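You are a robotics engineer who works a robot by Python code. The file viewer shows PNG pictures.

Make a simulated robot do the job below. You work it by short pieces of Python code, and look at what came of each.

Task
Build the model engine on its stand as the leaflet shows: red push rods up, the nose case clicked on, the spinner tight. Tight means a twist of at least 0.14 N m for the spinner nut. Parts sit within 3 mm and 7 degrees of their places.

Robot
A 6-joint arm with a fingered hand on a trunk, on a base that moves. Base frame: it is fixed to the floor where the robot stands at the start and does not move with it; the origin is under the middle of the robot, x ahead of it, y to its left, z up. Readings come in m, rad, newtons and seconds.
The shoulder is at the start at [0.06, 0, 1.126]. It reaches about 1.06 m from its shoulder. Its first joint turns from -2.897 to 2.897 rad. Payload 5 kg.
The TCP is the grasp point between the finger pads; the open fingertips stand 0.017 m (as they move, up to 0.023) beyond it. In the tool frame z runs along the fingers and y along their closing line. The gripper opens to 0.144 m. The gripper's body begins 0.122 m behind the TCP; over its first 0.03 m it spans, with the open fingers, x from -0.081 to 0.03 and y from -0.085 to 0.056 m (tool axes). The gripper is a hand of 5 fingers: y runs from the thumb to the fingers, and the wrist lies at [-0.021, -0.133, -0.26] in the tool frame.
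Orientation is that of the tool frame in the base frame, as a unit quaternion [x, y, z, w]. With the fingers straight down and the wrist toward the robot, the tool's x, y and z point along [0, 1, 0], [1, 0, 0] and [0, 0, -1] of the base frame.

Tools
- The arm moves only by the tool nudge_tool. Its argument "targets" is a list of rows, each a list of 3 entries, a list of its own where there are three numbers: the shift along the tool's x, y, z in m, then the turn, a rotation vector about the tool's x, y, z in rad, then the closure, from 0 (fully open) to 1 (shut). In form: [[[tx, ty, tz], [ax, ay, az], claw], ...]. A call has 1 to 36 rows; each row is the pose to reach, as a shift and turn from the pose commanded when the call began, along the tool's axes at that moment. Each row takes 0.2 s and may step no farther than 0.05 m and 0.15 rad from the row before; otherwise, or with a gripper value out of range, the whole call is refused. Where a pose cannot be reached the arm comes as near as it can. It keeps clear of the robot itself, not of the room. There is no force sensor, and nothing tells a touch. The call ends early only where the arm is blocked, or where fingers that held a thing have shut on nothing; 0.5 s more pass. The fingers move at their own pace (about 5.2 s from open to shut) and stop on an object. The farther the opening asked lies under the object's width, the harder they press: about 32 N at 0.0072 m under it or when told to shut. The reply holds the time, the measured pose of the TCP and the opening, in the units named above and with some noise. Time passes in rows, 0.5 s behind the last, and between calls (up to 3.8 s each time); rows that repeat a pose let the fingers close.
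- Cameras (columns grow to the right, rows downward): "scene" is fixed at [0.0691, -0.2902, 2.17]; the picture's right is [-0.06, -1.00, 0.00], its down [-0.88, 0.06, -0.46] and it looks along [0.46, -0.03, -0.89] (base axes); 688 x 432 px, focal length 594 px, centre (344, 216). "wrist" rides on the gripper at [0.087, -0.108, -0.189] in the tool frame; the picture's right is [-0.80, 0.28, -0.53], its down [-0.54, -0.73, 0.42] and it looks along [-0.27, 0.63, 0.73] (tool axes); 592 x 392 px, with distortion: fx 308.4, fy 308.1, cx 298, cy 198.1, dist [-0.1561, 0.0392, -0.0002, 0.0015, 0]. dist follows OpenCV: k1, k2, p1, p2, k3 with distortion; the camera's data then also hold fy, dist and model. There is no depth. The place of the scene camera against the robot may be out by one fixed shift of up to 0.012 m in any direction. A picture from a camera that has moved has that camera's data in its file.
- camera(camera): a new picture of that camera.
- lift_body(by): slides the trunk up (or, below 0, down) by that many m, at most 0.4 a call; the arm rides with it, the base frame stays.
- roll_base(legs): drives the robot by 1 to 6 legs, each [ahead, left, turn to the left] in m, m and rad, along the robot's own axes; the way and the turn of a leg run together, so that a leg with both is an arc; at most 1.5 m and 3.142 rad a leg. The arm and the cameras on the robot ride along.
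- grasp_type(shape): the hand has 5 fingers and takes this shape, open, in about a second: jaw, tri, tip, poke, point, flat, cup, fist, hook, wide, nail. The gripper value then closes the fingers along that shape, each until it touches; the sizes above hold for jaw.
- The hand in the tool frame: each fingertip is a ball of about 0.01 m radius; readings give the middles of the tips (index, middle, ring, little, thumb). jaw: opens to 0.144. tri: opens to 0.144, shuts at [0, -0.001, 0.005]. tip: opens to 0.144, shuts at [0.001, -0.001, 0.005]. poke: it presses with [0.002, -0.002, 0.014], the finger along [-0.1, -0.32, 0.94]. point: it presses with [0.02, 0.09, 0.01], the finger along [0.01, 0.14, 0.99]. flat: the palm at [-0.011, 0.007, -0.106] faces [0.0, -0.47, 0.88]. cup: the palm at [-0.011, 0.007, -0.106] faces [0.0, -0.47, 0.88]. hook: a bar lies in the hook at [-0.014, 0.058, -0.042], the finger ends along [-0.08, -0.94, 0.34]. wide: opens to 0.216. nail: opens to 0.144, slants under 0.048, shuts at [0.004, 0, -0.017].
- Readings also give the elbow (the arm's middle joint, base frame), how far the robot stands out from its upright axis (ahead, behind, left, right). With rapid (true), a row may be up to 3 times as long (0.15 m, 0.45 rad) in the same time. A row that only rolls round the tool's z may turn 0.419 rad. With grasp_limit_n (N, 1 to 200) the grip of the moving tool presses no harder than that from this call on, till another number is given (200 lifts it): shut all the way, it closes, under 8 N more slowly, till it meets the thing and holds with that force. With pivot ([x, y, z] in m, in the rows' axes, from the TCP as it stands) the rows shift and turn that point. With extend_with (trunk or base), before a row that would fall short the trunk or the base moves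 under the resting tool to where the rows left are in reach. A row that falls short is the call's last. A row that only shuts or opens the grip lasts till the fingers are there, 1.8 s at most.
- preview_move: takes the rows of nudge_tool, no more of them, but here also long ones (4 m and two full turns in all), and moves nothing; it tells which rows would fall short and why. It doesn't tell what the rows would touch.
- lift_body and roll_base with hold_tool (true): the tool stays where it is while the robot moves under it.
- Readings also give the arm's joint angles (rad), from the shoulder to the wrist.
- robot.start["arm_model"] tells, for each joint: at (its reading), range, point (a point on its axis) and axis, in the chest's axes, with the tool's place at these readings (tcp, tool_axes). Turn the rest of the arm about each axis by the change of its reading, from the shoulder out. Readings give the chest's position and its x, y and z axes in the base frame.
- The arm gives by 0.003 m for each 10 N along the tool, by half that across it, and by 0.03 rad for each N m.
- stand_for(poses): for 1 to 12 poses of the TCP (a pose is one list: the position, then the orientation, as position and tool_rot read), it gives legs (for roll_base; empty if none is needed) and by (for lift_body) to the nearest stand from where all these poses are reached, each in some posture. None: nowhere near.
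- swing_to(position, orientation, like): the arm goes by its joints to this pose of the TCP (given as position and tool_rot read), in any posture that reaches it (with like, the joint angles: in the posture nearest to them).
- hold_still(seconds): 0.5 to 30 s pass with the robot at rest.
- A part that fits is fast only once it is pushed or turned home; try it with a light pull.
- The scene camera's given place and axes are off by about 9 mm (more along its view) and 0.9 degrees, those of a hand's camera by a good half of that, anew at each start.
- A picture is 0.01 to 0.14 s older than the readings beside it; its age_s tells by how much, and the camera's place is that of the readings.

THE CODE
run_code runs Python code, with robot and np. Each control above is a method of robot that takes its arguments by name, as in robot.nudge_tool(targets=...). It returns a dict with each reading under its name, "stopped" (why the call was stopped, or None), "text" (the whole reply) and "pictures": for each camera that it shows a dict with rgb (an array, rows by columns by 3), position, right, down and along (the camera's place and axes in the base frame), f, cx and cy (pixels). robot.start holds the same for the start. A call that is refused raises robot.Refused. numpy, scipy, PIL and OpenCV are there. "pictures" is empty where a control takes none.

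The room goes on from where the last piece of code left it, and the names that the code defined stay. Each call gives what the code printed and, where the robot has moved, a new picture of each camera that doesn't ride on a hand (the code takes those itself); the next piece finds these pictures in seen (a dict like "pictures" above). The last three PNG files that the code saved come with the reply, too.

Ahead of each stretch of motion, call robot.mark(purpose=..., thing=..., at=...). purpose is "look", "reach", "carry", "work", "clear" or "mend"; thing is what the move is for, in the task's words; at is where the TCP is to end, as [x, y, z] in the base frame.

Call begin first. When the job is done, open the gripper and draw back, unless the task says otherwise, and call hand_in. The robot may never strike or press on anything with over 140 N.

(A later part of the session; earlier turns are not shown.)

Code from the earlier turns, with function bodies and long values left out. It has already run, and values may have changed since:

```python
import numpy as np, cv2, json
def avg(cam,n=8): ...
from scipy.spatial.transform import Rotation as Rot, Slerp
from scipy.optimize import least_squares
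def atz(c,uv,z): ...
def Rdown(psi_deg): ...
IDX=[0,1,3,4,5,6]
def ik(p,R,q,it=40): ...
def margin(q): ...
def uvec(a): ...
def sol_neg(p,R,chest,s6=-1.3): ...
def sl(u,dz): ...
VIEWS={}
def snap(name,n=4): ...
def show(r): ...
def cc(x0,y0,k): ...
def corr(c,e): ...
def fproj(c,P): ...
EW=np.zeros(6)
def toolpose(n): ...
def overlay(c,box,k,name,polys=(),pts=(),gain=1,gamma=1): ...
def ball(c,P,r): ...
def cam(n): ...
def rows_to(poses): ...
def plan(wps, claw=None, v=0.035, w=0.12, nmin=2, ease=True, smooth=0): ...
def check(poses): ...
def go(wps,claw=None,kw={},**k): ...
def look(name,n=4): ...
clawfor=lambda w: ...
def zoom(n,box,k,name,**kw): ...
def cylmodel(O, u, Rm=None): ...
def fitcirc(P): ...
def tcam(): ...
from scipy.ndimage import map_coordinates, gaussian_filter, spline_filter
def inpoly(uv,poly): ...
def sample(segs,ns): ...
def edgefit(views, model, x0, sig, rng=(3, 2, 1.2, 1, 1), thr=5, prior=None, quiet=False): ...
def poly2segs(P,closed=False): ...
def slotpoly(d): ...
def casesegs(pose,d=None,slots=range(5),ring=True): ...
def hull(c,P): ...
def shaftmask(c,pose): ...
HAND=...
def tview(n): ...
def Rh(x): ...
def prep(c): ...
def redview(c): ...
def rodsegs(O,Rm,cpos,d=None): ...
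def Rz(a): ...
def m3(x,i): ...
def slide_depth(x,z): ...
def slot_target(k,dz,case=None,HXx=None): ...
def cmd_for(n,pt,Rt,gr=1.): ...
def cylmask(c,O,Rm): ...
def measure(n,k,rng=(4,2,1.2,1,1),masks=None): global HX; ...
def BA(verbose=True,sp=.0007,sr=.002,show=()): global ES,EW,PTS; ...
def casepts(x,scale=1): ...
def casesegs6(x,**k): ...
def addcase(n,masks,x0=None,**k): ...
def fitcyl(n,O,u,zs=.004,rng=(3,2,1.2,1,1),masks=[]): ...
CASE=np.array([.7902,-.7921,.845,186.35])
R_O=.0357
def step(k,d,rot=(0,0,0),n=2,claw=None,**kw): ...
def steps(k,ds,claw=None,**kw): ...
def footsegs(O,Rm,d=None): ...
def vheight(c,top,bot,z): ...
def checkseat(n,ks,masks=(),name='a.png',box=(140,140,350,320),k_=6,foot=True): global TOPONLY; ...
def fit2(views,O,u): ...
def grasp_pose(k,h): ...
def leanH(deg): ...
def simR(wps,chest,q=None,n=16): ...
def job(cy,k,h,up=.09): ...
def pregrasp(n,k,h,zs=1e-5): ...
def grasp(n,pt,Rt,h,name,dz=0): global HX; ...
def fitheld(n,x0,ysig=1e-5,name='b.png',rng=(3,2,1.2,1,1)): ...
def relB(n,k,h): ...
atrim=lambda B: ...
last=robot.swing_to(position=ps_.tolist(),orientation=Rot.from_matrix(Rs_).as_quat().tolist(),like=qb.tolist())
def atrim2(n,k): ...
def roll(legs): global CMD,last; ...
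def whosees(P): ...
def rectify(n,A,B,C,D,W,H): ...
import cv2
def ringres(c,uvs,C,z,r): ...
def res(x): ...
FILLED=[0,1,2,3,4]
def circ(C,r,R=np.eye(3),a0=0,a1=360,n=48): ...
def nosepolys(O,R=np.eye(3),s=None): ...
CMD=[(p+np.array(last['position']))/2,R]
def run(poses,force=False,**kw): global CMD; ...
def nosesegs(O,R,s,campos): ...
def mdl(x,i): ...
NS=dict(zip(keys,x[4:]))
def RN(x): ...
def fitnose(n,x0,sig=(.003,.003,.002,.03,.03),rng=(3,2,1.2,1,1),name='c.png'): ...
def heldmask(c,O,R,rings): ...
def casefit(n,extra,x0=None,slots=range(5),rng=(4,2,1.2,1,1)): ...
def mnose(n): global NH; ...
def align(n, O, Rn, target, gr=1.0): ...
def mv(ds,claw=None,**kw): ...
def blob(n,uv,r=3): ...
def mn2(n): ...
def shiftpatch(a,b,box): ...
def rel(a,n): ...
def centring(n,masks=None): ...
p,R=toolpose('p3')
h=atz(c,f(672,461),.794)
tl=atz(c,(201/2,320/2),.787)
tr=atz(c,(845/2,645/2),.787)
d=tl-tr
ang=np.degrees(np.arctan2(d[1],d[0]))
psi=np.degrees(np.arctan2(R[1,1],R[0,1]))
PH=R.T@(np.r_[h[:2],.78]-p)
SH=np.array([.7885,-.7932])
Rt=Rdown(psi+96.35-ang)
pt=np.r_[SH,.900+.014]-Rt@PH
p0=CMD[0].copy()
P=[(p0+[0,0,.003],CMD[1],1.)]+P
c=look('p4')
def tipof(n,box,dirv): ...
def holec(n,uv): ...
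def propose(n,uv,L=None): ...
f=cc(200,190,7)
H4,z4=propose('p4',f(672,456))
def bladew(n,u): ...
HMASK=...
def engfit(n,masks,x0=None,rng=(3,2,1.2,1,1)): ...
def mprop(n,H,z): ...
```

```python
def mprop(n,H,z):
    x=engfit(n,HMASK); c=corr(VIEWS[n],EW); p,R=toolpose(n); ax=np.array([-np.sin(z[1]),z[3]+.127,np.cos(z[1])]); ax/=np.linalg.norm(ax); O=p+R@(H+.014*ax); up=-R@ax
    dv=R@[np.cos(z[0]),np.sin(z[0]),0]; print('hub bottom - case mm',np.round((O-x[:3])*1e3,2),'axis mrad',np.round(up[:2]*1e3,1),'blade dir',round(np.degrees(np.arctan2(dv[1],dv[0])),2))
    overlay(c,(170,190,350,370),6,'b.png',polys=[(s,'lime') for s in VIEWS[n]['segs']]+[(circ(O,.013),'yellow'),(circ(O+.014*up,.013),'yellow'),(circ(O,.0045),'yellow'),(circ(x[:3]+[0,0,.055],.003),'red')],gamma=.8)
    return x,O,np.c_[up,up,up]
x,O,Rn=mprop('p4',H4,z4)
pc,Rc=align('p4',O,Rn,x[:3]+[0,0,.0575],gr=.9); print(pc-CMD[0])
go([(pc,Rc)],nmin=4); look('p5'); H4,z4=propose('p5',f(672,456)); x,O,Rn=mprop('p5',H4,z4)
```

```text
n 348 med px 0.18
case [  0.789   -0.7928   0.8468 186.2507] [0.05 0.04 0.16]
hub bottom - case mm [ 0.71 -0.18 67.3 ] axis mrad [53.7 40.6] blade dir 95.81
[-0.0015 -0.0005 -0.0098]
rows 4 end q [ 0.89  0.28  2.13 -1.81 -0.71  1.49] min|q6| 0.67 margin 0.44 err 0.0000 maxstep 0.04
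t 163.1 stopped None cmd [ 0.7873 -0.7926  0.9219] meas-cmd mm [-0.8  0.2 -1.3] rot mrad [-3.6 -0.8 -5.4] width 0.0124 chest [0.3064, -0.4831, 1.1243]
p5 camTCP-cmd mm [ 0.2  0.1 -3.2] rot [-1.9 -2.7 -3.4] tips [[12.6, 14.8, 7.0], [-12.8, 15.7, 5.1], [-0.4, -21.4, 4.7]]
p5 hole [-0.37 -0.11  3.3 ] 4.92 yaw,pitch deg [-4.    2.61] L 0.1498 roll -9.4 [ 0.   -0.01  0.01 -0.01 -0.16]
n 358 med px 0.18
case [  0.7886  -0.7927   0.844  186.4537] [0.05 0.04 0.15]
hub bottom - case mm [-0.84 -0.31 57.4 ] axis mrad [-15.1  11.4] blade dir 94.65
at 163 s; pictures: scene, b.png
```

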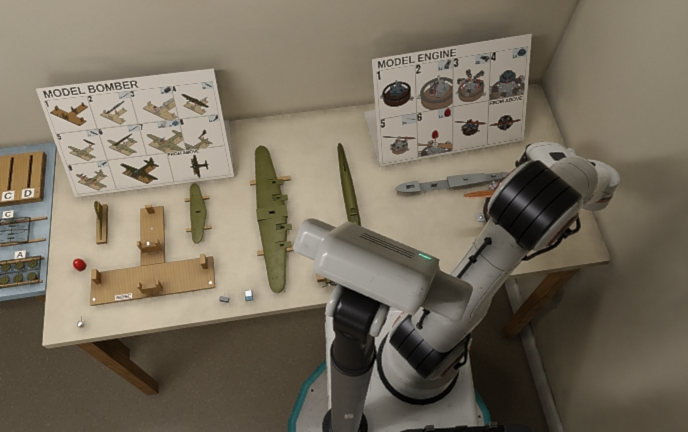

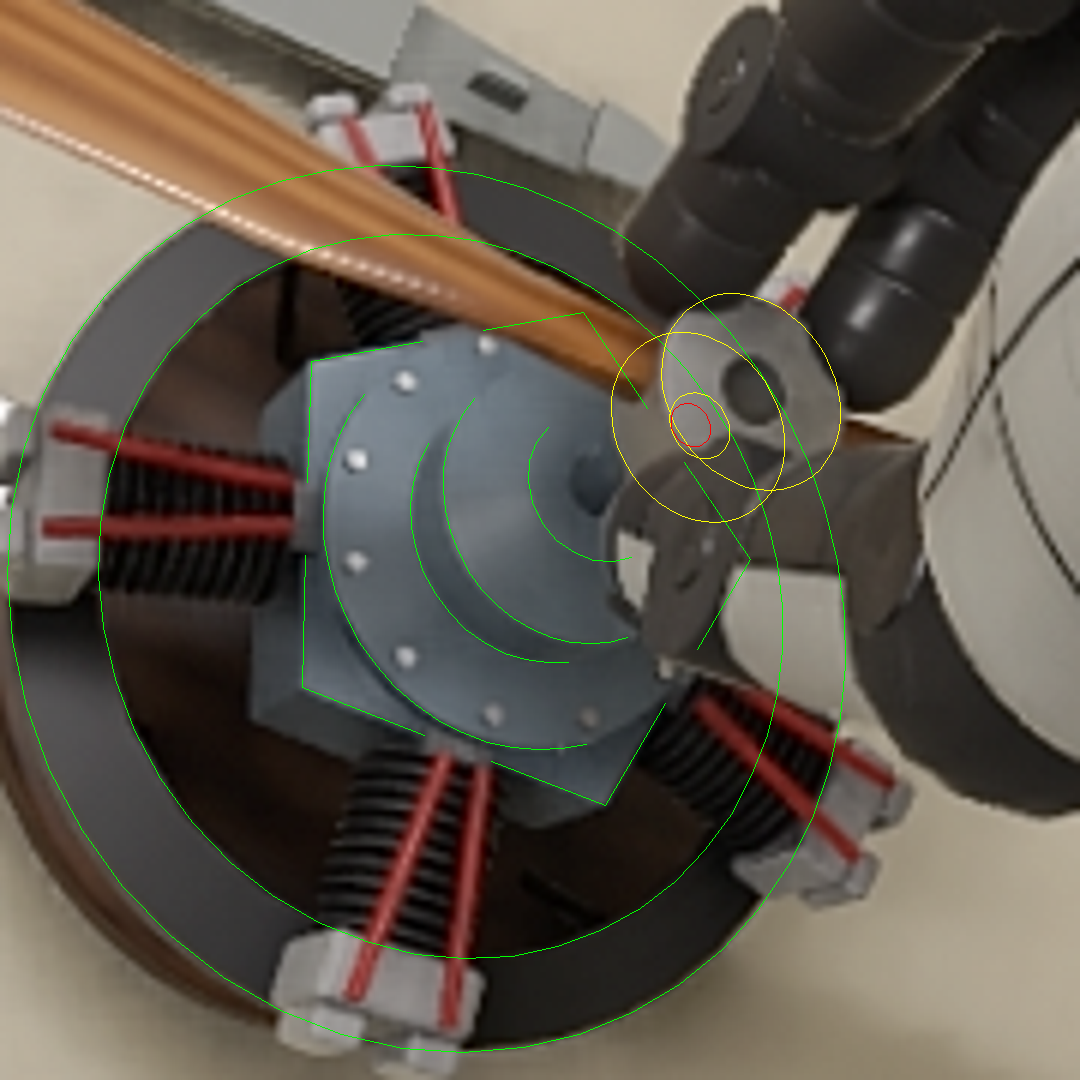

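```python
mv([[.7,.3,-1],[.7,.3,-3],[.7,.3,-5],[.7,.3,-7.5]]); look('p6'); H4,z4=propose('p6',f(672,456)); x,O,Rn=mprop('p6',H4,z4)
```

```text
rows 4 end q [ 0.89  0.3   2.13 -1.79 -0.7   1.46] min|q6| 0.70 margin 0.43 err 0.0001 maxstep 0.01
t 164.3 stopped None cmd [ 0.788  -0.7923  0.9144] meas-cmd mm [-0.7 -1.5 -0.2] rot mrad [-3.6 -0.8 -5.4] width 0.0124 chest [0.3064, -0.4831, 1.1243]
p6 camTCP-cmd mm [-0.8 -0.8 -0.4] rot [-1.7 -2.5 -2.3] tips [[12.6, 14.8, 7.0], [-12.8, 15.7, 5.1], [-0.4, -21.4, 4.7]]
p6 hole [-0.36 -0.11  3.3 ] 4.93 yaw,pitch deg [-4.03  2.52] L 0.1498 roll -9.6 [ 0.   -0.01  0.01 -0.01 -0.17]
n 372 med px 0.18
case [  0.7872  -0.7926   0.8456 186.4456] [0.05 0.04 0.14]
hub bottom - case mm [ 0.14 -0.93 50.98] axis mrad [-11.6   9.6] blade dir 94.74
at 164 s; pictures: scene, b.png
```

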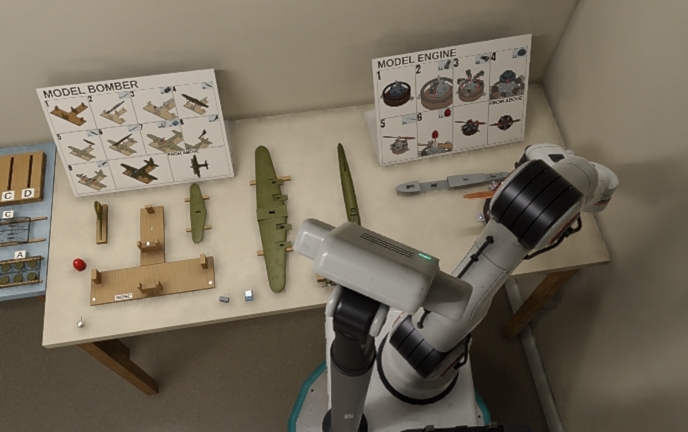

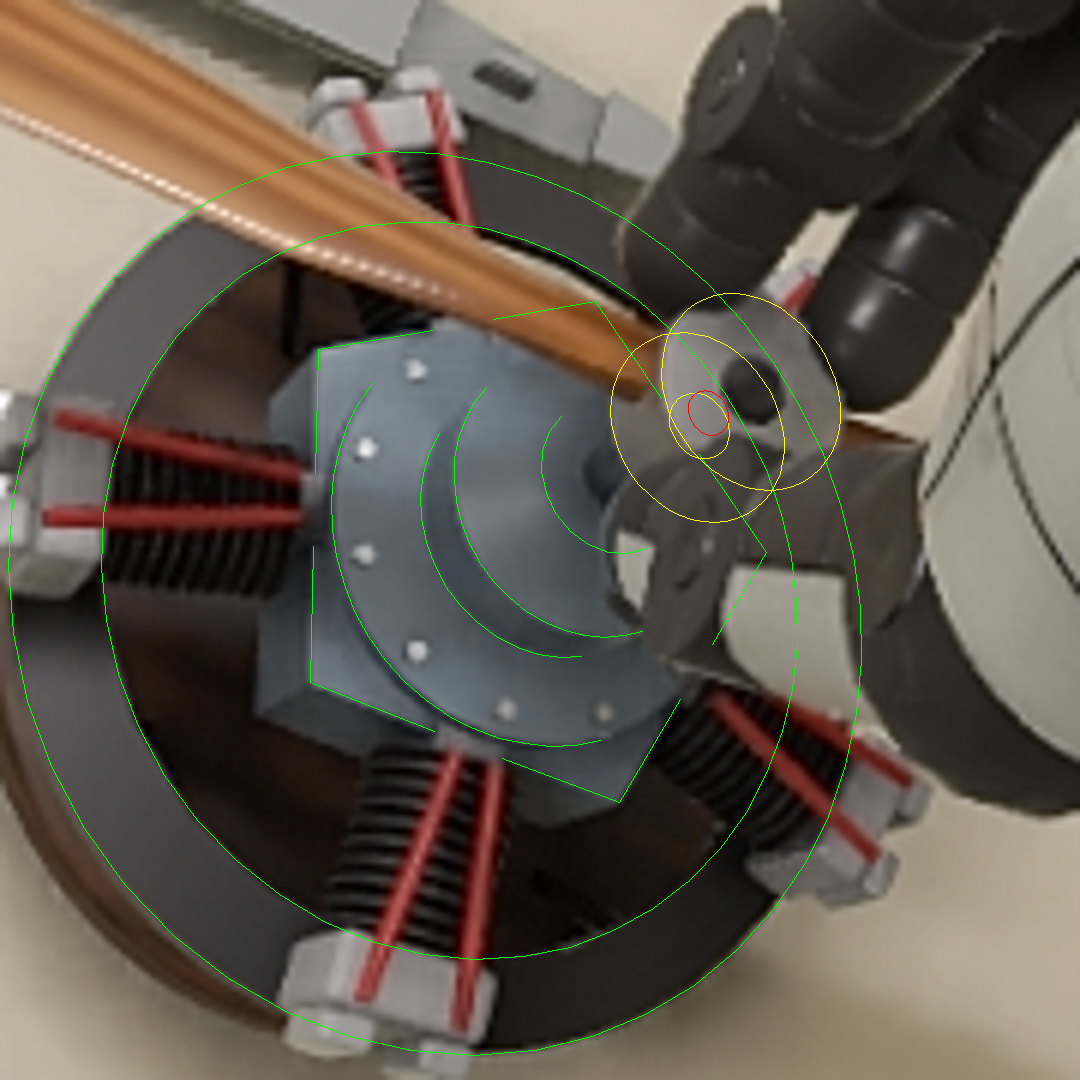

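```python
p0=CMD[0].copy(); R0=CMD[1].copy()
run([(p0+np.array([0,.7*min(1,(i+1)/2),-z])*1e-3,Rz(1.8*z/23.5)@R0,1.) for i,z in enumerate([3,7.5,12.5,17,20.5,22.5,23.5])])
look('p7'); 
x=engfit('p7',HMASK); p,R=toolpose('p7'); print((p+R@(H4+[-.0006,-.0006,.014])-x[:3])*1e3)
print([tipof(n,(90,125,150,190),np.array([-.88,-.47])) for n in ('p6','p7')],[tipof(n,(395,300,445,350),np.array([.88,.47])) for n in ('p6','p7')])
c=cam('p7'); overlay(c,(200,190,350,340),7,'b.png',polys=[(circ(x[:3]+[0,0,.028],.013),'yellow'),(circ(x[:3]+[0,0,.042],.013),'yellow'),(circ(x[:3]+[0,0,.055],.003),'red')],gamma=.8)
overlay(c,(0,0,592,392),2,'a.png',pts=[([x[:3]+[0,0,.035]+s*.15*np.r_[uvec(96.35)[:2],0] for s in(1,-1)],'lime')])
```

```text
rows 7 end q [ 0.9   0.35  2.12 -1.74 -0.7   1.36] min|q6| 0.69 margin 0.43 err 0.0001 maxstep 0.02
t 166.1 stopped None cmd [ 0.788  -0.7916  0.8909] meas-cmd mm [-1.1 -0.4  0. ] rot mrad [-1.5  1.4 -7. ] width 0.0125 chest [0.3064, -0.4833, 1.1243]
p7 camTCP-cmd mm [ 1.   0.4 -0.7] rot [-1.5 -1.1 -5.6] tips [[12.5, 15.1, 5.8], [-12.2, 16.5, 5.2], [-1.2, -21.2, 5.7]]
n 326 med px 0.18
case [  0.7886  -0.7924   0.8453 186.3469] [0.05 0.05 0.14]
[ 0.48   0.845 27.454]
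[array([103.4362, 160.7544]), array([103.2973, 159.8511])] [array([424.6991, 323.0768]), array([422.8031, 322.5974])]
at 166 s; pictures: scene, b.png, a.png
```

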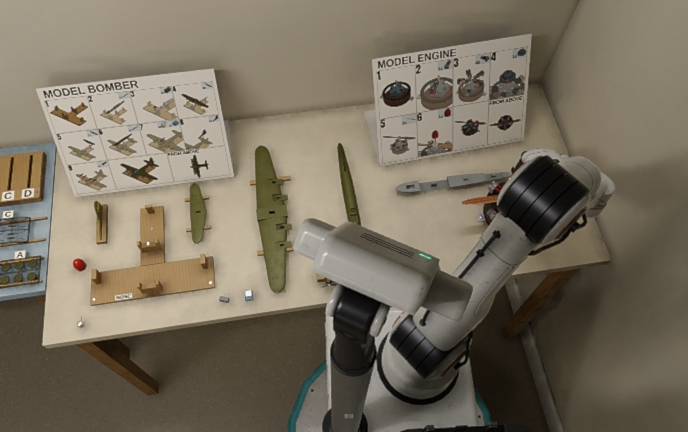

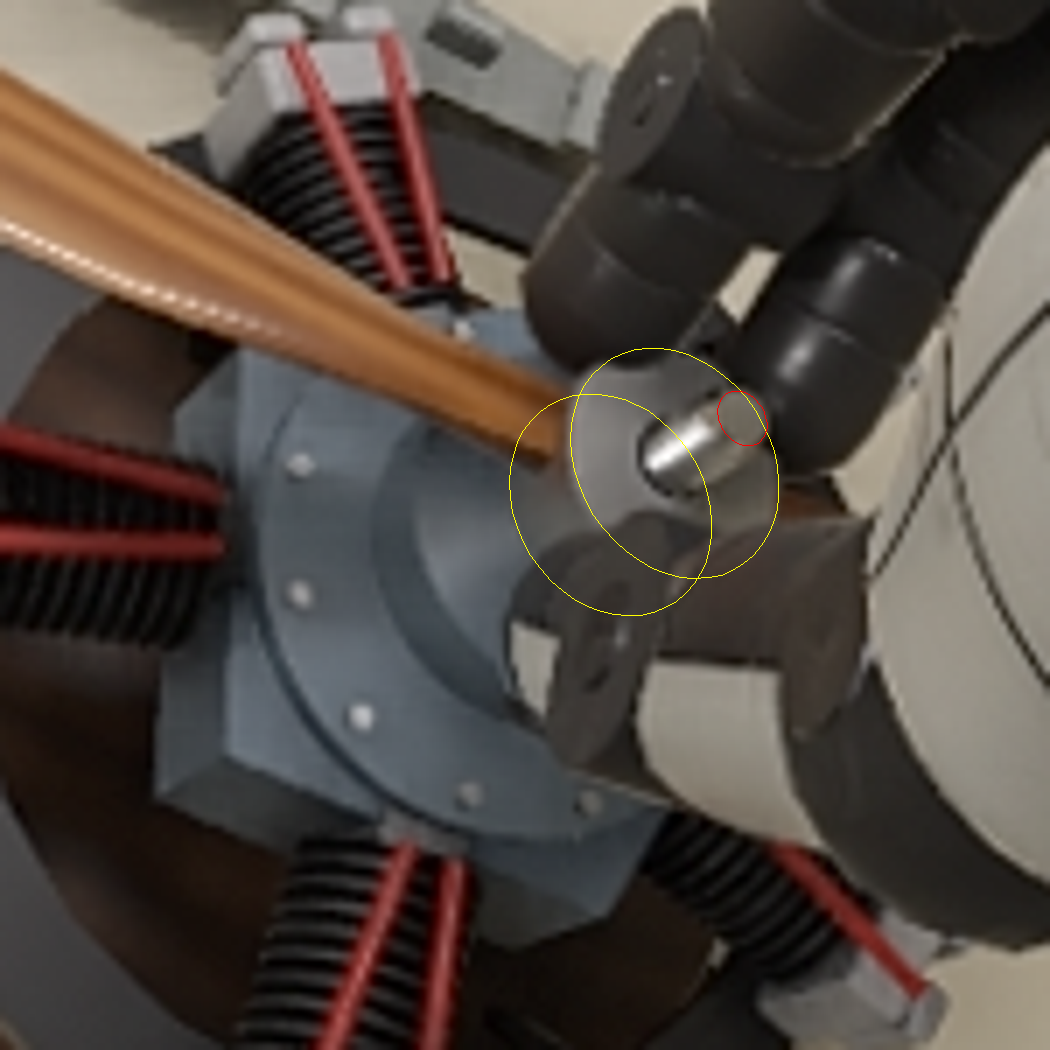

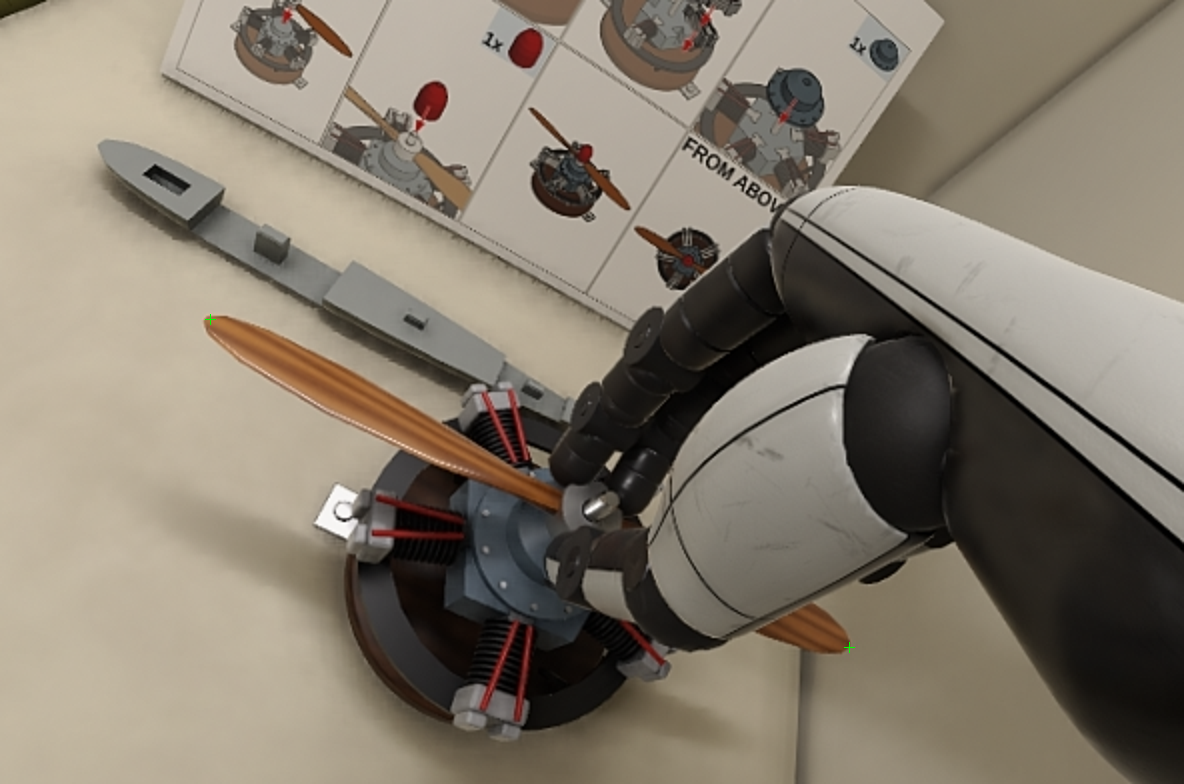

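```python
zoom('S',(50,225,130,315),10,'a.png',gamma=.8)
f1=cc(300,0,10); c=cam('n1')
a=atz(c,f1(302,68),.78); b=atz(c,f1(392,141),.78); print(a,b,(a+b)/2,np.linalg.norm(a-b))
print(atz(cam('S'),(79.5,264.5),.795))
print(whosees([.69,.32,.79]))
zoom('p3',(210,5,370,125),8,'b.png',gamma=.8)
print(last['text'])
```

```text
[0.673  0.3155 0.78  ] [0.698  0.3178 0.78  ] [0.6855 0.3166 0.78  ] 0.025134696645682852
[0.6824 0.3077 0.795 ]
[('d3', [501, 174], 1.19), ('d4', [489, 140], 1.26), ('d5', [506, 126], 1.24), ('d6', [507, 126], 1.24), ('d7', [506, 126], 1.24), ('d8', [511, 124], 1.24), ('d9', [509, 125], 1.24)]
time_s: 166.1
position: [0.7869, -0.792, 0.8909]
tool_rot: [0.693, 0.72, 0.029, 0.004]
gripper_width: 0.0125
shape: tri
fingertips: [[0.0125, 0.0151, 0.0058], [-0.0122, 0.0165, 0.0052], [-0.0363, -0.0056, -0.093], [-0.0529, -0.0071, -0.1005], [-0.0012, -0.0212, 0.0057]]
joint angles: [0.892, 0.354, 0.0, 2.128, -1.733, -0.693, 1.361]
elbow: [0.467, -0.6056, 1.4452]
joints allow a turn about the tool's z of: [0.698, -3.142]
trunk travel left (down, up): [-0.535, 0.055]
robot x, y, heading: [0.3078, -0.4823, -0.002]
stands out: [0.555, 0.319, 0.319, 0.407]
chest position: [0.3064, -0.4833, 1.1243]
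chest axes: [[1.0, -0.0016, -0.0006], [0.0016, 1.0, 0.0007], [0.0006, -0.0007, 1.0]]
at 166 s; pictures: a.png, b.png
```

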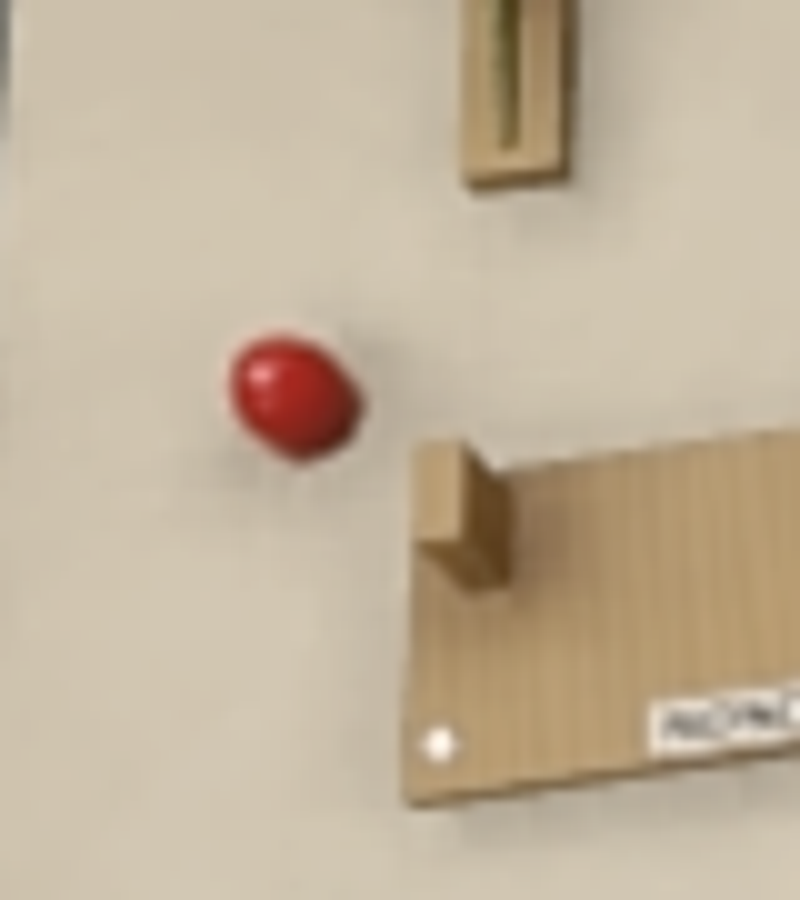

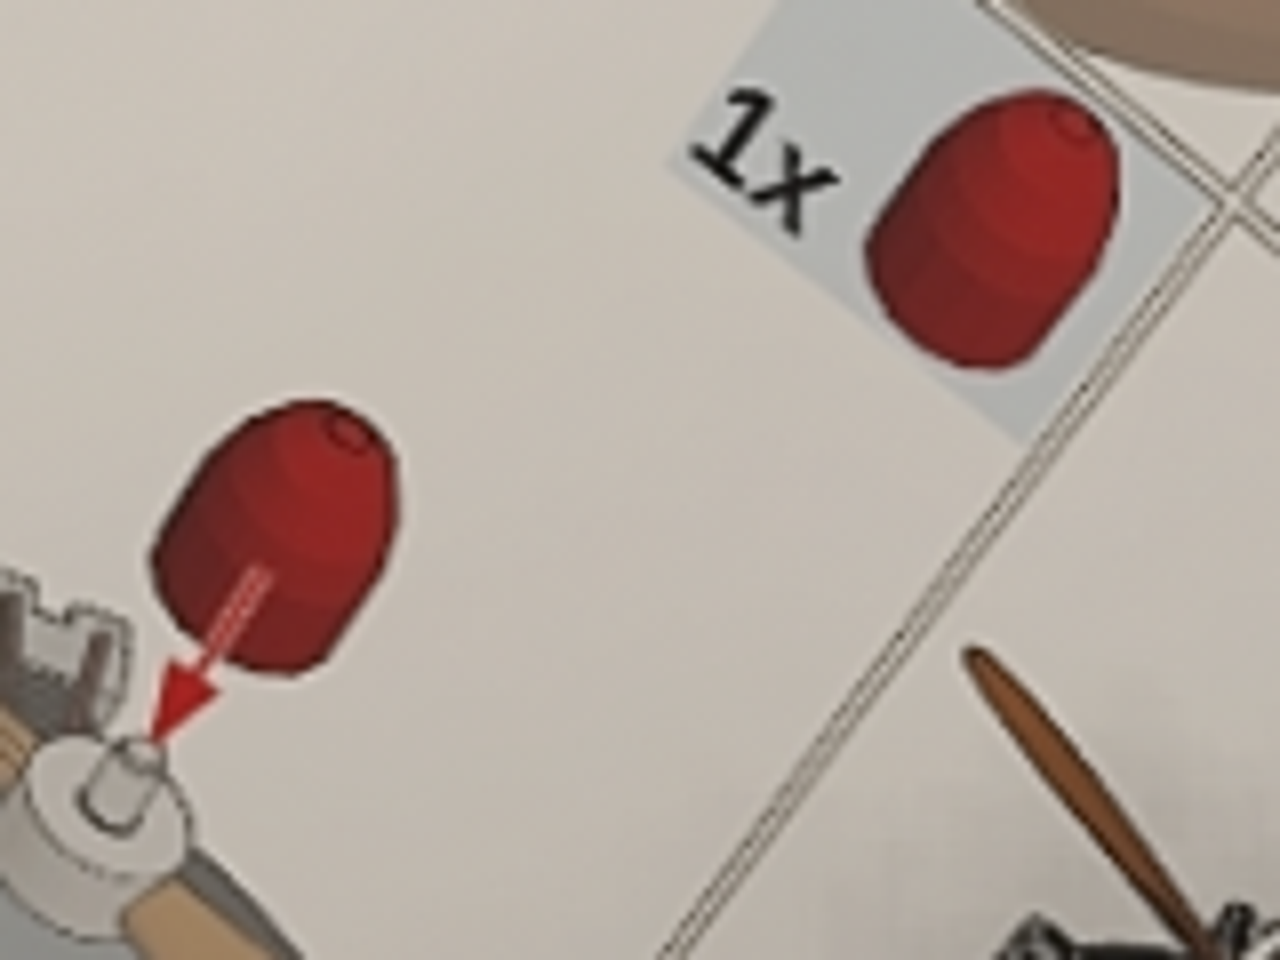

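```python
fS=cc(50,225,10); cS=cam('S')
SP=np.array([.6845,.3135])
print('spinner base',atz(cS,fS(312,412),.78))
for u in [(418,440),(463,440),(418,540),(463,540)]: print('post top',atz(cS,fS(*u),.825))
print('post base',atz(cS,fS(470,590),.79),atz(cS,fS(512,587),.79),'fin stand',atz(cS,fS(470,190),.78))
ch=np.array([.3078,-.4823,1.125])
for psi in range(20,121,10):
    for s6 in(-1.3,1.3):
        q=sol_neg(np.r_[SP,.797],Rdown(psi),ch,s6); print(psi,s6,None if q is None else (np.round(q[IDX],2).tolist(),round(margin(q),2)))
def quat(R): return Rot.from_matrix(R).as_quat().tolist()
for psi in (0,30,70,100): print(psi,robot.stand_for(poses=[[*SP,.797,*quat(Rdown(psi))]])['text'])
```

```text
spinner base [0.6856 0.3108 0.78  ]
post top [0.6575 0.2646 0.825 ]
post top [0.6571 0.2539 0.825 ]
post top [0.6315 0.2609 0.825 ]
post top [0.6311 0.2502 0.825 ]
post base [0.6322 0.2608 0.79  ] [0.6325 0.2507 0.79  ] fin stand [0.7456 0.2803 0.78  ]
20 -1.3 ([-1.31, 1.38, 0.52, 2.79, -1.1, -1.57], np.float64(0.08))
20 1.3 ([-1.31, 1.38, 0.52, -0.95, 1.11, 0.97], np.float64(0.48))
30 -1.3 ([-1.28, 1.28, 0.71, 2.73, -0.88, -1.76], np.float64(0.13))
30 1.3 ([-1.28, 1.28, 0.71, -0.88, 0.88, 0.91], np.float64(0.68))
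40 -1.3 ([-1.25, 1.22, 0.82, 2.74, -0.71, -2.0], np.float64(0.12))
40 1.3 ([-1.25, 1.22, 0.82, -0.77, 0.71, 0.77], np.float64(0.78))
50 -1.3 ([-1.22, 1.19, 0.88, 2.84, -0.58, -2.31], np.float64(0.02))
50 1.3 ([-1.22, 1.19, 0.87, -0.6, 0.58, 0.53], np.float64(0.84))
60 -1.3 ([-1.19, 1.18, 0.89, 3.06, -0.5, -2.71], np.float64(-0.2))
60 1.3 ([-1.19, 1.18, 0.89, -0.33, 0.5, 0.18], np.float64(0.86))
70 -1.3 ([-1.16, 1.2, 0.87, -2.92, -0.5, 3.13], np.float64(-0.13))
70 1.3 ([-1.16, 1.2, 0.87, -0.04, 0.5, -0.26], np.float64(0.83))
80 -1.3 ([-1.13, 1.23, 0.81, -2.65, -0.58, 2.77], np.float64(0.21))
80 1.3 ([-1.13, 1.23, 0.81, 0.19, 0.58, -0.67], np.float64(0.77))
90 -1.3 ([-1.1, 1.29, 0.69, -2.47, -0.73, 2.54], np.float64(0.39))
90 1.3 ([-1.1, 1.29, 0.69, 0.3, 0.73, -0.98], np.float64(0.66))
100 -1.3 ([-1.08, 1.4, 0.48, -2.35, -0.94, 2.43], np.float64(0.44))
100 1.3 ([-1.08, 1.41, 0.47, 0.29, 0.94, -1.21], np.float64(0.44))
110 -1.3 None
110 1.3 None
120 -1.3 None
120 1.3 None
0 legs: [[0.0, 0.225, 0.0]]
by: 0.0
30 legs: [[0.0, 0.15, 0.0]]
by: 0.0
70 legs: [[0.0, 0.15, 0.0]]
by: 0.0
100 legs: [[0.075, 0.15, 0.0]]
by: 0.0
at 166 s; pictures: scene
```

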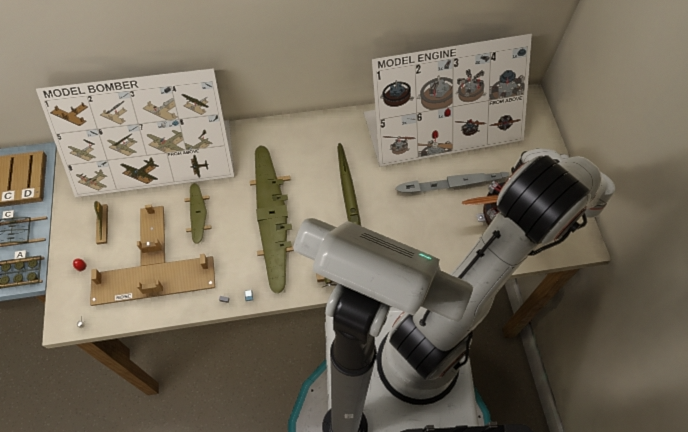

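```python
def sweep(ch,psi0,s6,z=.908,step=20):
    p=np.r_[SH,z]; q0_=sol_neg(p,Rdown(psi0),ch,s6); out={psi0:q0_}
    for sg in(1,-1):
        q=q0_.copy(); a=psi0
        while abs(a-psi0)<400:
            a+=sg*2.5; q,e=ik(p-ch,Rdown(a),q)
            if e>1e-3 or margin(q)<.05: break
            out[a]=q.copy()
    ks=sorted(out); qs=np.array([out[k] for k in ks]); g=np.abs(np.diff(qs,axis=0)).max(1)/np.radians(2.5)
    print('ch',ch,'s6',s6,'range',ks[0],ks[-1],'min|q6| %.2f maxgain %.1f at %d'%(np.abs(qs[:,5]).min(),g.max(),ks[g.argmax()]))
    return out
o=sweep(ch,40,-1.3)
for k in sorted(o):
    if k%20==0: print(k,np.round(o[k][IDX],2))
o=sweep(ch,40,1.3)
for k in sorted(o):
    if k%20==0: print(k,np.round(o[k][IDX],2))
for d in ([0,.15,0],[0,0,-.15],[0,.1,-.1]):
    sweep(ch+d,40,1.3); sweep(ch+d,40,-1.3)
p0=CMD[0]
W=[(np.r_[p0[:2],.96],CMD[1],.7),(np.array([.80,-.4,.97]),Rdown(55),.7),(np.array([.76,0,.96]),Rdown(85),.7),(np.r_[SP,.93],Rdown(92),.7),(np.r_[SP,.84],Rdown(92),.7),(np.r_[SP,.797],Rdown(92),.7)]
print(robot.preview_move(targets=rows_to(W))['text'])
```

```text
ch [ 0.3078 -0.4823  1.125 ] s6 -1.3 range -37.5 177.5 min|q6| 0.04 maxgain 9.8 at -37
-20.0 [ 0.78  0.22  2.24 -1.8  -0.31  1.61]
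0.0 [ 0.86  0.3   2.13 -1.87 -0.62  1.51]
20.0 [ 0.9   0.39  1.99 -1.96 -0.91  1.44]
40 [ 0.9   0.49  1.82 -2.02 -1.19  1.37]
60.0 [ 0.87  0.6   1.66 -2.08 -1.44  1.31]
80.0 [ 0.82  0.69  1.5  -2.12 -1.68  1.23]
100.0 [ 0.76  0.76  1.38 -2.17 -1.88  1.13]
120.0 [ 0.69  0.8   1.3  -2.25 -2.03  0.98]
140.0 [ 0.62  0.81  1.29 -2.39 -2.08  0.77]
160.0 [ 0.55  0.78  1.34 -2.58 -2.04  0.51]
ch [ 0.3078 -0.4823  1.125 ] s6 1.3 range -250.0 80.0 min|q6| 0.03 maxgain 29.7 at -40
-240.0 [ 0.69  0.8   1.3  -0.46  2.03  2.77]
-220.0 [ 0.62  0.81  1.29 -0.66  2.08  2.5 ]
-200.0 [ 0.55  0.78  1.34 -0.8   2.04  2.29]
-180.0 [ 0.48  0.72  1.44 -0.89  1.9   2.13]
-160.0 [ 0.43  0.64  1.59 -0.96  1.71  2.02]
-140.0 [ 0.39  0.54  1.75 -1.03  1.48  1.93]
-120.0 [ 0.38  0.43  1.92 -1.1   1.23  1.86]
-100.0 [ 0.4   0.33  2.07 -1.18  0.96  1.78]
-80.0 [ 0.46  0.25  2.2  -1.28  0.66  1.7 ]
-60.0 [ 0.55  0.2   2.27 -1.37  0.35  1.59]
-40.0 [ 0.67  0.18  2.29 -0.52  0.03  0.52]
-20.0 [ 0.78  0.22  2.24  1.18  0.31 -1.69]
0.0 [ 0.86  0.3   2.13  0.95  0.62 -1.95]
20.0 [ 0.9   0.39  1.99  0.7   0.91 -2.19]
40 [ 0.9   0.49  1.82  0.47  1.19 -2.42]
60.0 [ 0.87  0.6   1.66  0.23  1.44 -2.66]
80.0 [ 0.82  0.69  1.5   0.    1.68 -2.93]
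ch [ 0.3078 -0.3323  1.125 ] s6 1.3 range -270.0 70.0 min|q6| 0.15 maxgain 6.9 at -50
ch [ 0.3078 -0.3323  1.125 ] s6 -1.3 range -45.0 177.5 min|q6| 0.17 maxgain 4.6 at -45
ch [ 0.3078 -0.4823  0.975 ] s6 1.3 range -260.0 77.5 min|q6| 0.49 maxgain 2.9 at -40
ch [ 0.3078 -0.4823  0.975 ] s6 -1.3 range -30.0 195.0 min|q6| 0.52 maxgain 2.3 at -30
ch [ 0.3078 -0.3823  1.025 ] s6 1.3 range -225.0 72.5 min|q6| 0.37 maxgain 3.4 at -47
ch [ 0.3078 -0.3823  1.025 ] s6 -1.3 range -40.0 130.0 min|q6| 0.40 maxgain 2.8 at -40
every row is in reach
fingertips at the last pose, as now bent (base frame): [[0.675, 0.328, 0.791], [0.699, 0.331, 0.792], [0.724, 0.309, 0.89], [0.741, 0.308, 0.897], [0.689, 0.292, 0.792]]
at 166 s; pictures: scene
```

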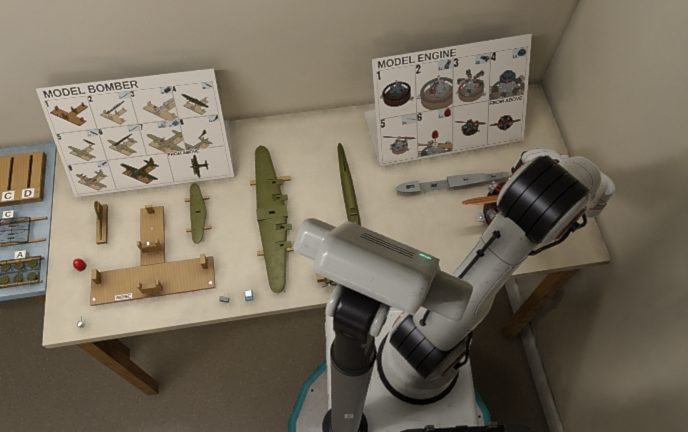

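```python
p0=CMD[0].copy(); R0=CMD[1].copy(); SP=np.array([.6852,.3125])
robot.mark(purpose='clear',thing='propeller',at=[float(p0[0]),float(p0[1]),0.96])
run([(p0,R0,clawfor(.032))])
robot.mark(purpose='reach',thing='spinner',at=[float(SP[0]),float(SP[1]),0.797])
P=plan([(np.r_[p0[:2],.965],R0),([.80,-.4,.97],55),([.76,0,.955],85),(np.r_[SP+[.004,-.02],.925],92),(np.r_[SP,.85],92)],claw=clawfor(.044),v=.047,smooth=.8)
P=[(p,R,clawfor(.034) if i<1 else c_) for i,(p,R,c_) in enumerate(P)]
print(len(P),[np.round(p,3).tolist() for p,_,_ in P[:5]+P[-5:]])
r=run(P); c=look('r1')
overlay(c,(0,0,592,392),2,'a.png')
overlay(c,(200,200,350,350),7,'b.png',polys=[(circ(np.r_[SP,.78],.013),'lime')],gamma=.8)
```

```text
rows 1 end q [ 0.9   0.35  2.12 -1.74 -0.7   1.36] min|q6| 0.69 margin 0.44 err 0.0000 maxstep 0.01
t 167.6 stopped None cmd [ 0.788  -0.7916  0.8909] meas-cmd mm [-1.   0.   0.1] rot mrad [-1.5  1.4 -7. ] width 0.0332 chest [0.3064, -0.4831, 1.1243]
29 [[0.788, -0.792, 0.906], [0.788, -0.79, 0.937], [0.789, -0.769, 0.962], [0.79, -0.726, 0.966], [0.791, -0.68, 0.966], [0.704, 0.232, 0.931], [0.694, 0.274, 0.923], [0.688, 0.3, 0.895], [0.686, 0.309, 0.865], [0.685, 0.312, 0.85]]
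rows 29 end q [-1.09  1.22  0.68 -2.46 -0.83  2.57] min|q6| 0.66 margin 0.24 err 0.0001 maxstep 0.21
t 174.5 stopped None cmd [0.6852 0.3125 0.85  ] meas-cmd mm [ 4.  -1.5 -1. ] rot mrad [ 0.   0.  -4.9] width 0.0442 chest [0.3069, -0.479, 1.1248]
r1 camTCP-cmd mm [ 3.3  0.2 -1.6] rot [ 2.  -0.6 -2.3] tips [[11.2, 32.1, 5.6], [-12.7, 31.7, 6.0], [-1.0, -33.1, 4.2]]
at 175 s; pictures: scene, a.png, b.png
```

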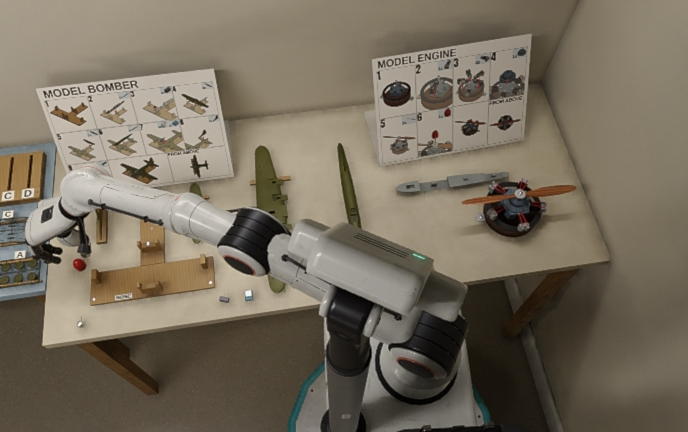

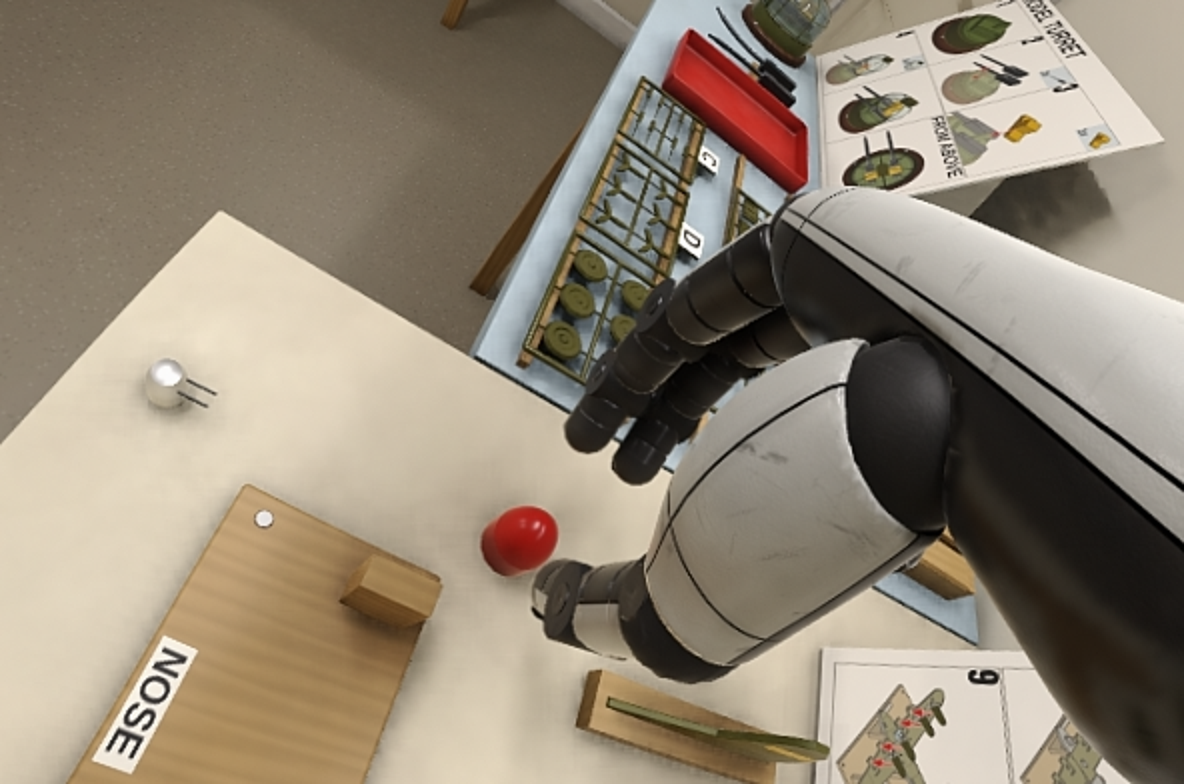

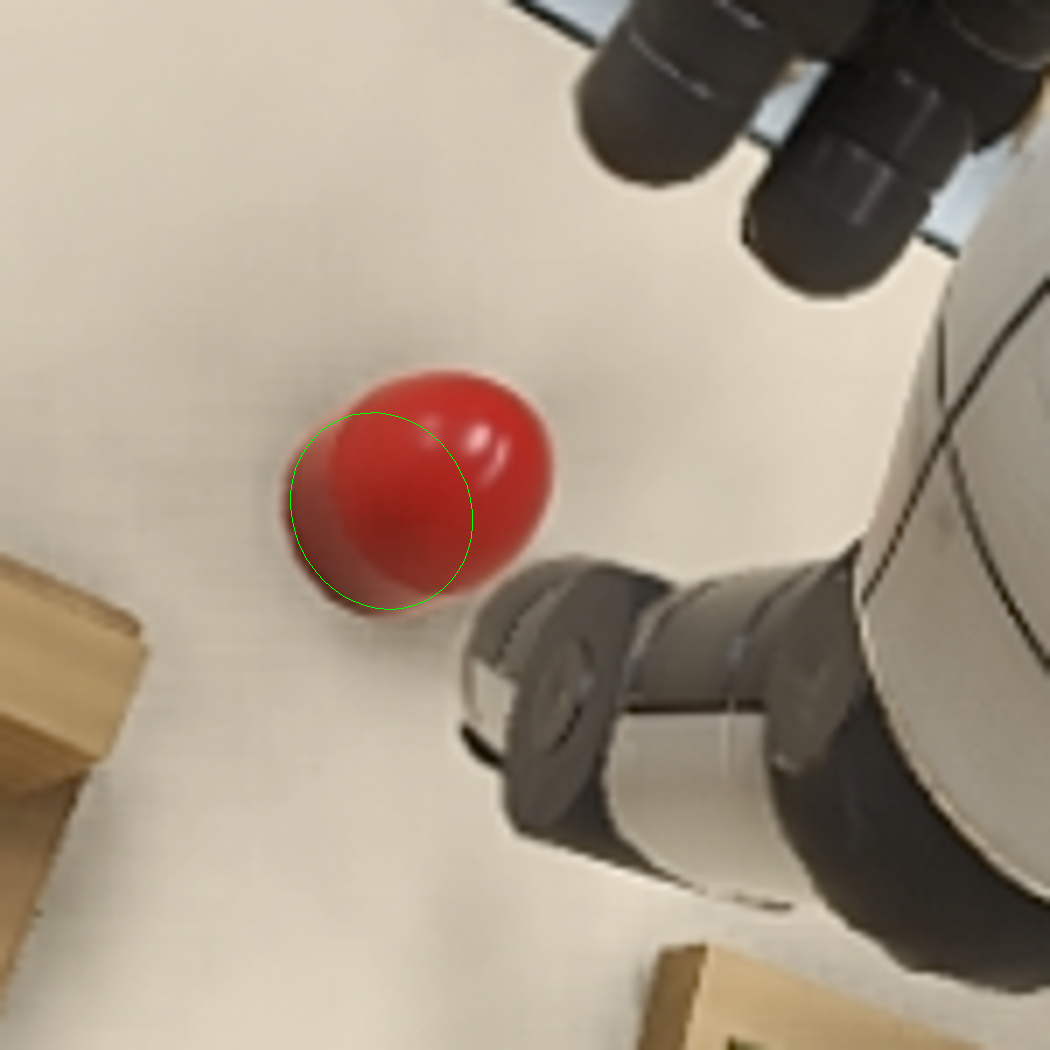

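```python
VIEWS['S4']=avg('scene',6)
def spinpts(O,R,s,n=40):
    r0,hc,hd,pw=s; ts=np.r_[np.linspace(0,.9,14),.94,.97,.99,1]; prof=[(0,r0)]+[(hc+hd*t,r0*max(1-t*t,0)**pw) for t in ts]
    return np.vstack([circ(O+R[:,2]*z,r,R,n=n)[:-1] for z,r in prof])
from scipy.spatial import ConvexHull
def sildist(c,P,uv):
    h=ConvexHull(fproj(c,P)); return (uv@h.equations[:,:2].T+h.equations[:,2]).max(1)
def silpoly(c,P):
    h=ConvexHull(fproj(c,P)); return P[np.r_[h.vertices,h.vertices[0]]]
def rededge(c,uv0,rmax,masks=(),na=120):
    im=c['rgb'].astype(float); red=im[...,0]-.5*(im[...,1]+im[...,2])*1.12; out=[]; s=np.arange(0,rmax,.1)
    rat=red/(im[...,0]+12)
    for a in np.linspace(0,2*np.pi,na,endpoint=False):
        d=np.array([np.cos(a),np.sin(a)]); G=uv0+s[:,None]*d; v=map_coordinates(rat,[G[:,1],G[:,0]],order=1,mode='nearest'); k=np.nonzero(v>.22)[0]
        if not len(k): continue
        gaps=np.nonzero(np.diff(k)>45)[0]; j=k[gaps[0]] if len(gaps) else k[-1]
        if j>len(s)-25 or j<25: continue
        pr=np.stack([map_coordinates(im[...,q],[G[j-20:j+21,1],G[j-20:j+21,0]],order=3,mode='nearest') for q in range(3)],1); g=np.linalg.norm(np.gradient(pr,axis=0),axis=1); jj=j-20+3+g[3:-3].argmax()
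        out.append(G[jj])
    out=np.array(out); ok=(out[:,1]>2)
    for m in masks: ok&=~inpoly(out,m)
    return out[ok]
f=cc(200,200,7)
E={'r1':rededge(cam('r1'),np.array(f(415,495)),30),'n1':rededge(cam('n1'),np.array([338,5.]),16,na=60),'S':rededge(cam('S'),np.array([79.2,264.3]),12,na=40)}
def rr(x):
    o=[sildist(cam(n),spinpts(np.r_[x[4+2*i:6+2*i]*1e-3,.78],np.eye(3),np.r_[x[:3]*1e-3,x[3]]),E[n]) for i,n in enumerate(E)]
    ce=[(np.linalg.norm(atz(cam('r1'),f(*u),.78+x[1]*1e-3)[:2]-x[4:6]*1e-3)*1e3-x[0])*2 for u in [(327,470),(336,520),(372,568),(415,594)]]
    return np.r_[np.concatenate(o),ce]
so=least_squares(rr,np.r_[14,13,22,.55,np.tile(SP*1e3,3)],loss='soft_l1',f_scale=.3,diff_step=1e-5); print(np.round(so.x,2),np.std(so.fun))
SS=np.r_[so.x[:3]*1e-3,so.x[3]]; SP=so.x[4:6]*1e-3
c=cam('r1'); overlay(c,(230,240,290,300),15,'b.png',polys=[(silpoly(c,spinpts(np.r_[SP,.78],np.eye(3),SS)),'lime'),(circ(np.r_[SP,.78+SS[1]],SS[0]),'yellow')],gamma=.8)
zoom('S4',(450,160,590,250),8,'a.png',gamma=.8)
```

```text
[ 13.45  14.38  20.52   0.45 684.95 311.75 685.18 319.35 684.46 310.46] 0.5045697298071791
at 175 s; pictures: b.png, a.png
```

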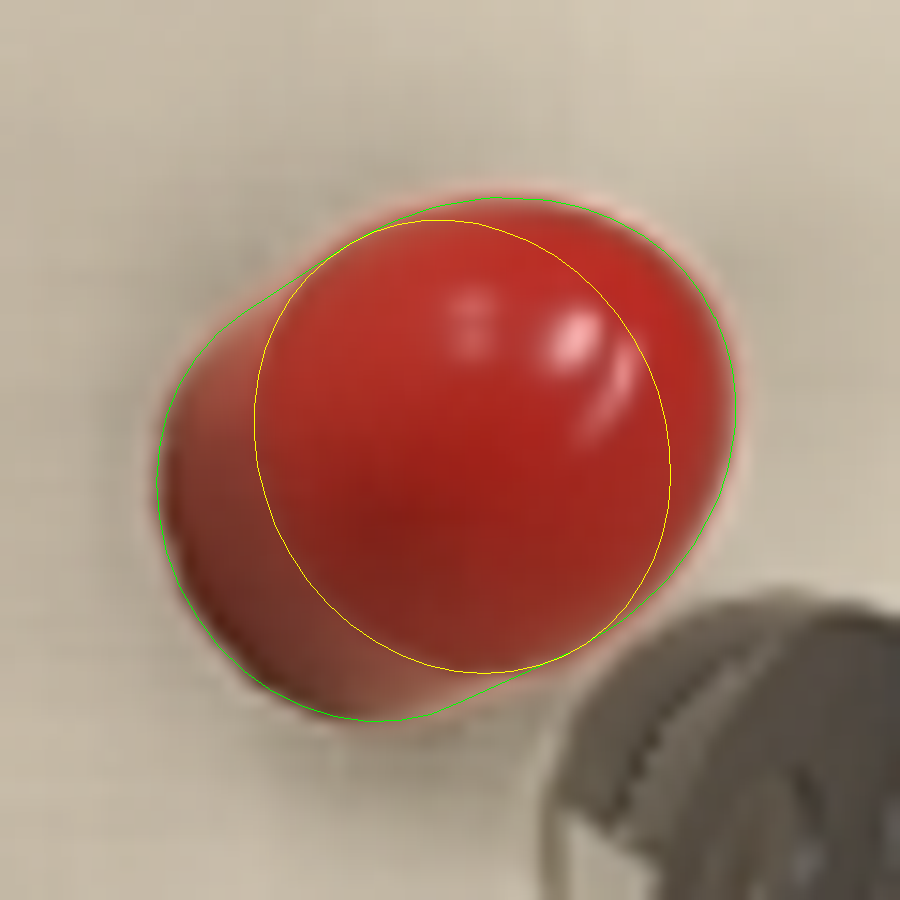

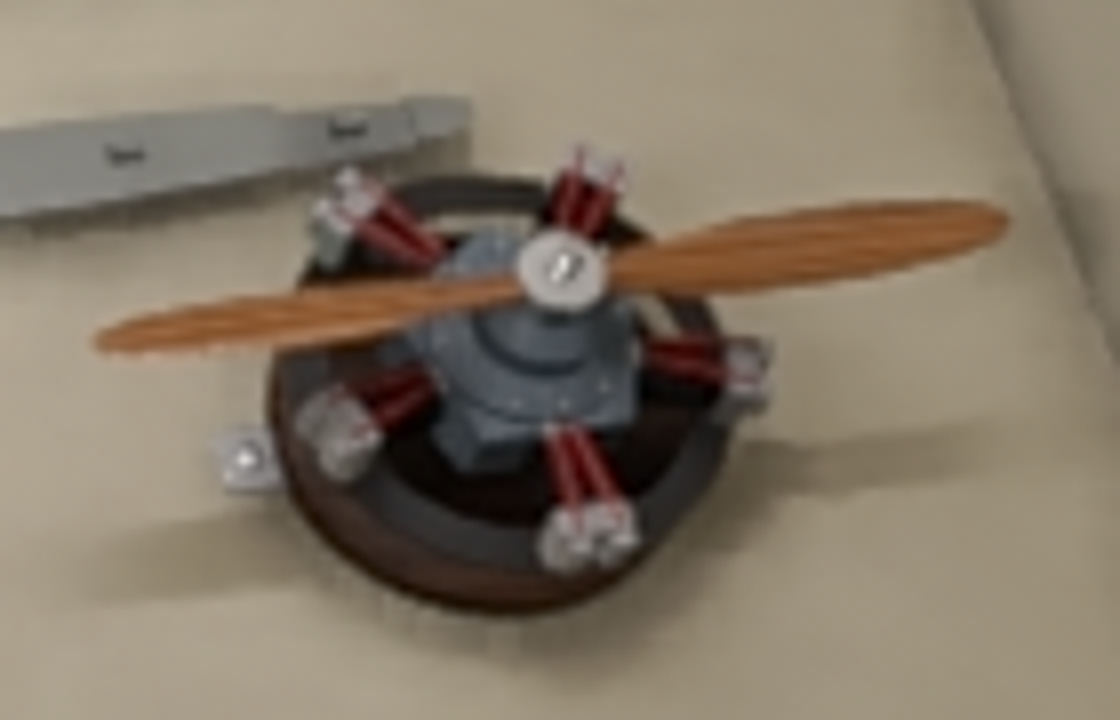

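```python
Rt=Rdown(92); pt=np.r_[SP,.7966]-Rt@[-.0004,-.0003,0]
pc,Rc=cmd_for('r1',pt,Rt); pc[2]=.7966; print(pc,pt)
w_=clawfor(.033)
run([(pc+[0,0,z],Rc,w_) for z in (.044,.030,.018,.010,.005,.002,0)])
c=look('r2'); print(np.round((toolpose('r2')[0]-pt)*1e3,1))
overlay(c,(230,190,350,320),8,'b.png',polys=[(silpoly(c,spinpts(np.r_[SP,.78],np.eye(3),SS)),'lime'),(circ(np.r_[SP,.78+SS[1]],SS[0]),'yellow')],gamma=.8)
```

```text
[0.6812 0.3119 0.7966] [0.6845 0.312  0.7966]
rows 7 end q [-1.1   1.28  0.71 -2.43 -0.74  2.48] min|q6| 0.74 margin 0.41 err 0.0002 maxstep 0.02
t 176.4 stopped None cmd [0.6812 0.3119 0.7966] meas-cmd mm [ 2.8 -0.4  1.6] rot mrad [ 2.  -0.6 -7.3] width 0.0322 chest [0.3068, -0.4791, 1.1248]
r2 camTCP-cmd mm [4.1 0.5 0.6] rot [ 1.4 -1.3 -3.6] tips [[11.9, 26.2, 5.7], [-12.5, 26.4, 5.3], [0.0, -28.0, 4.9]]
[0.7 0.3 0.6]
at 176 s; pictures: scene, b.png
```

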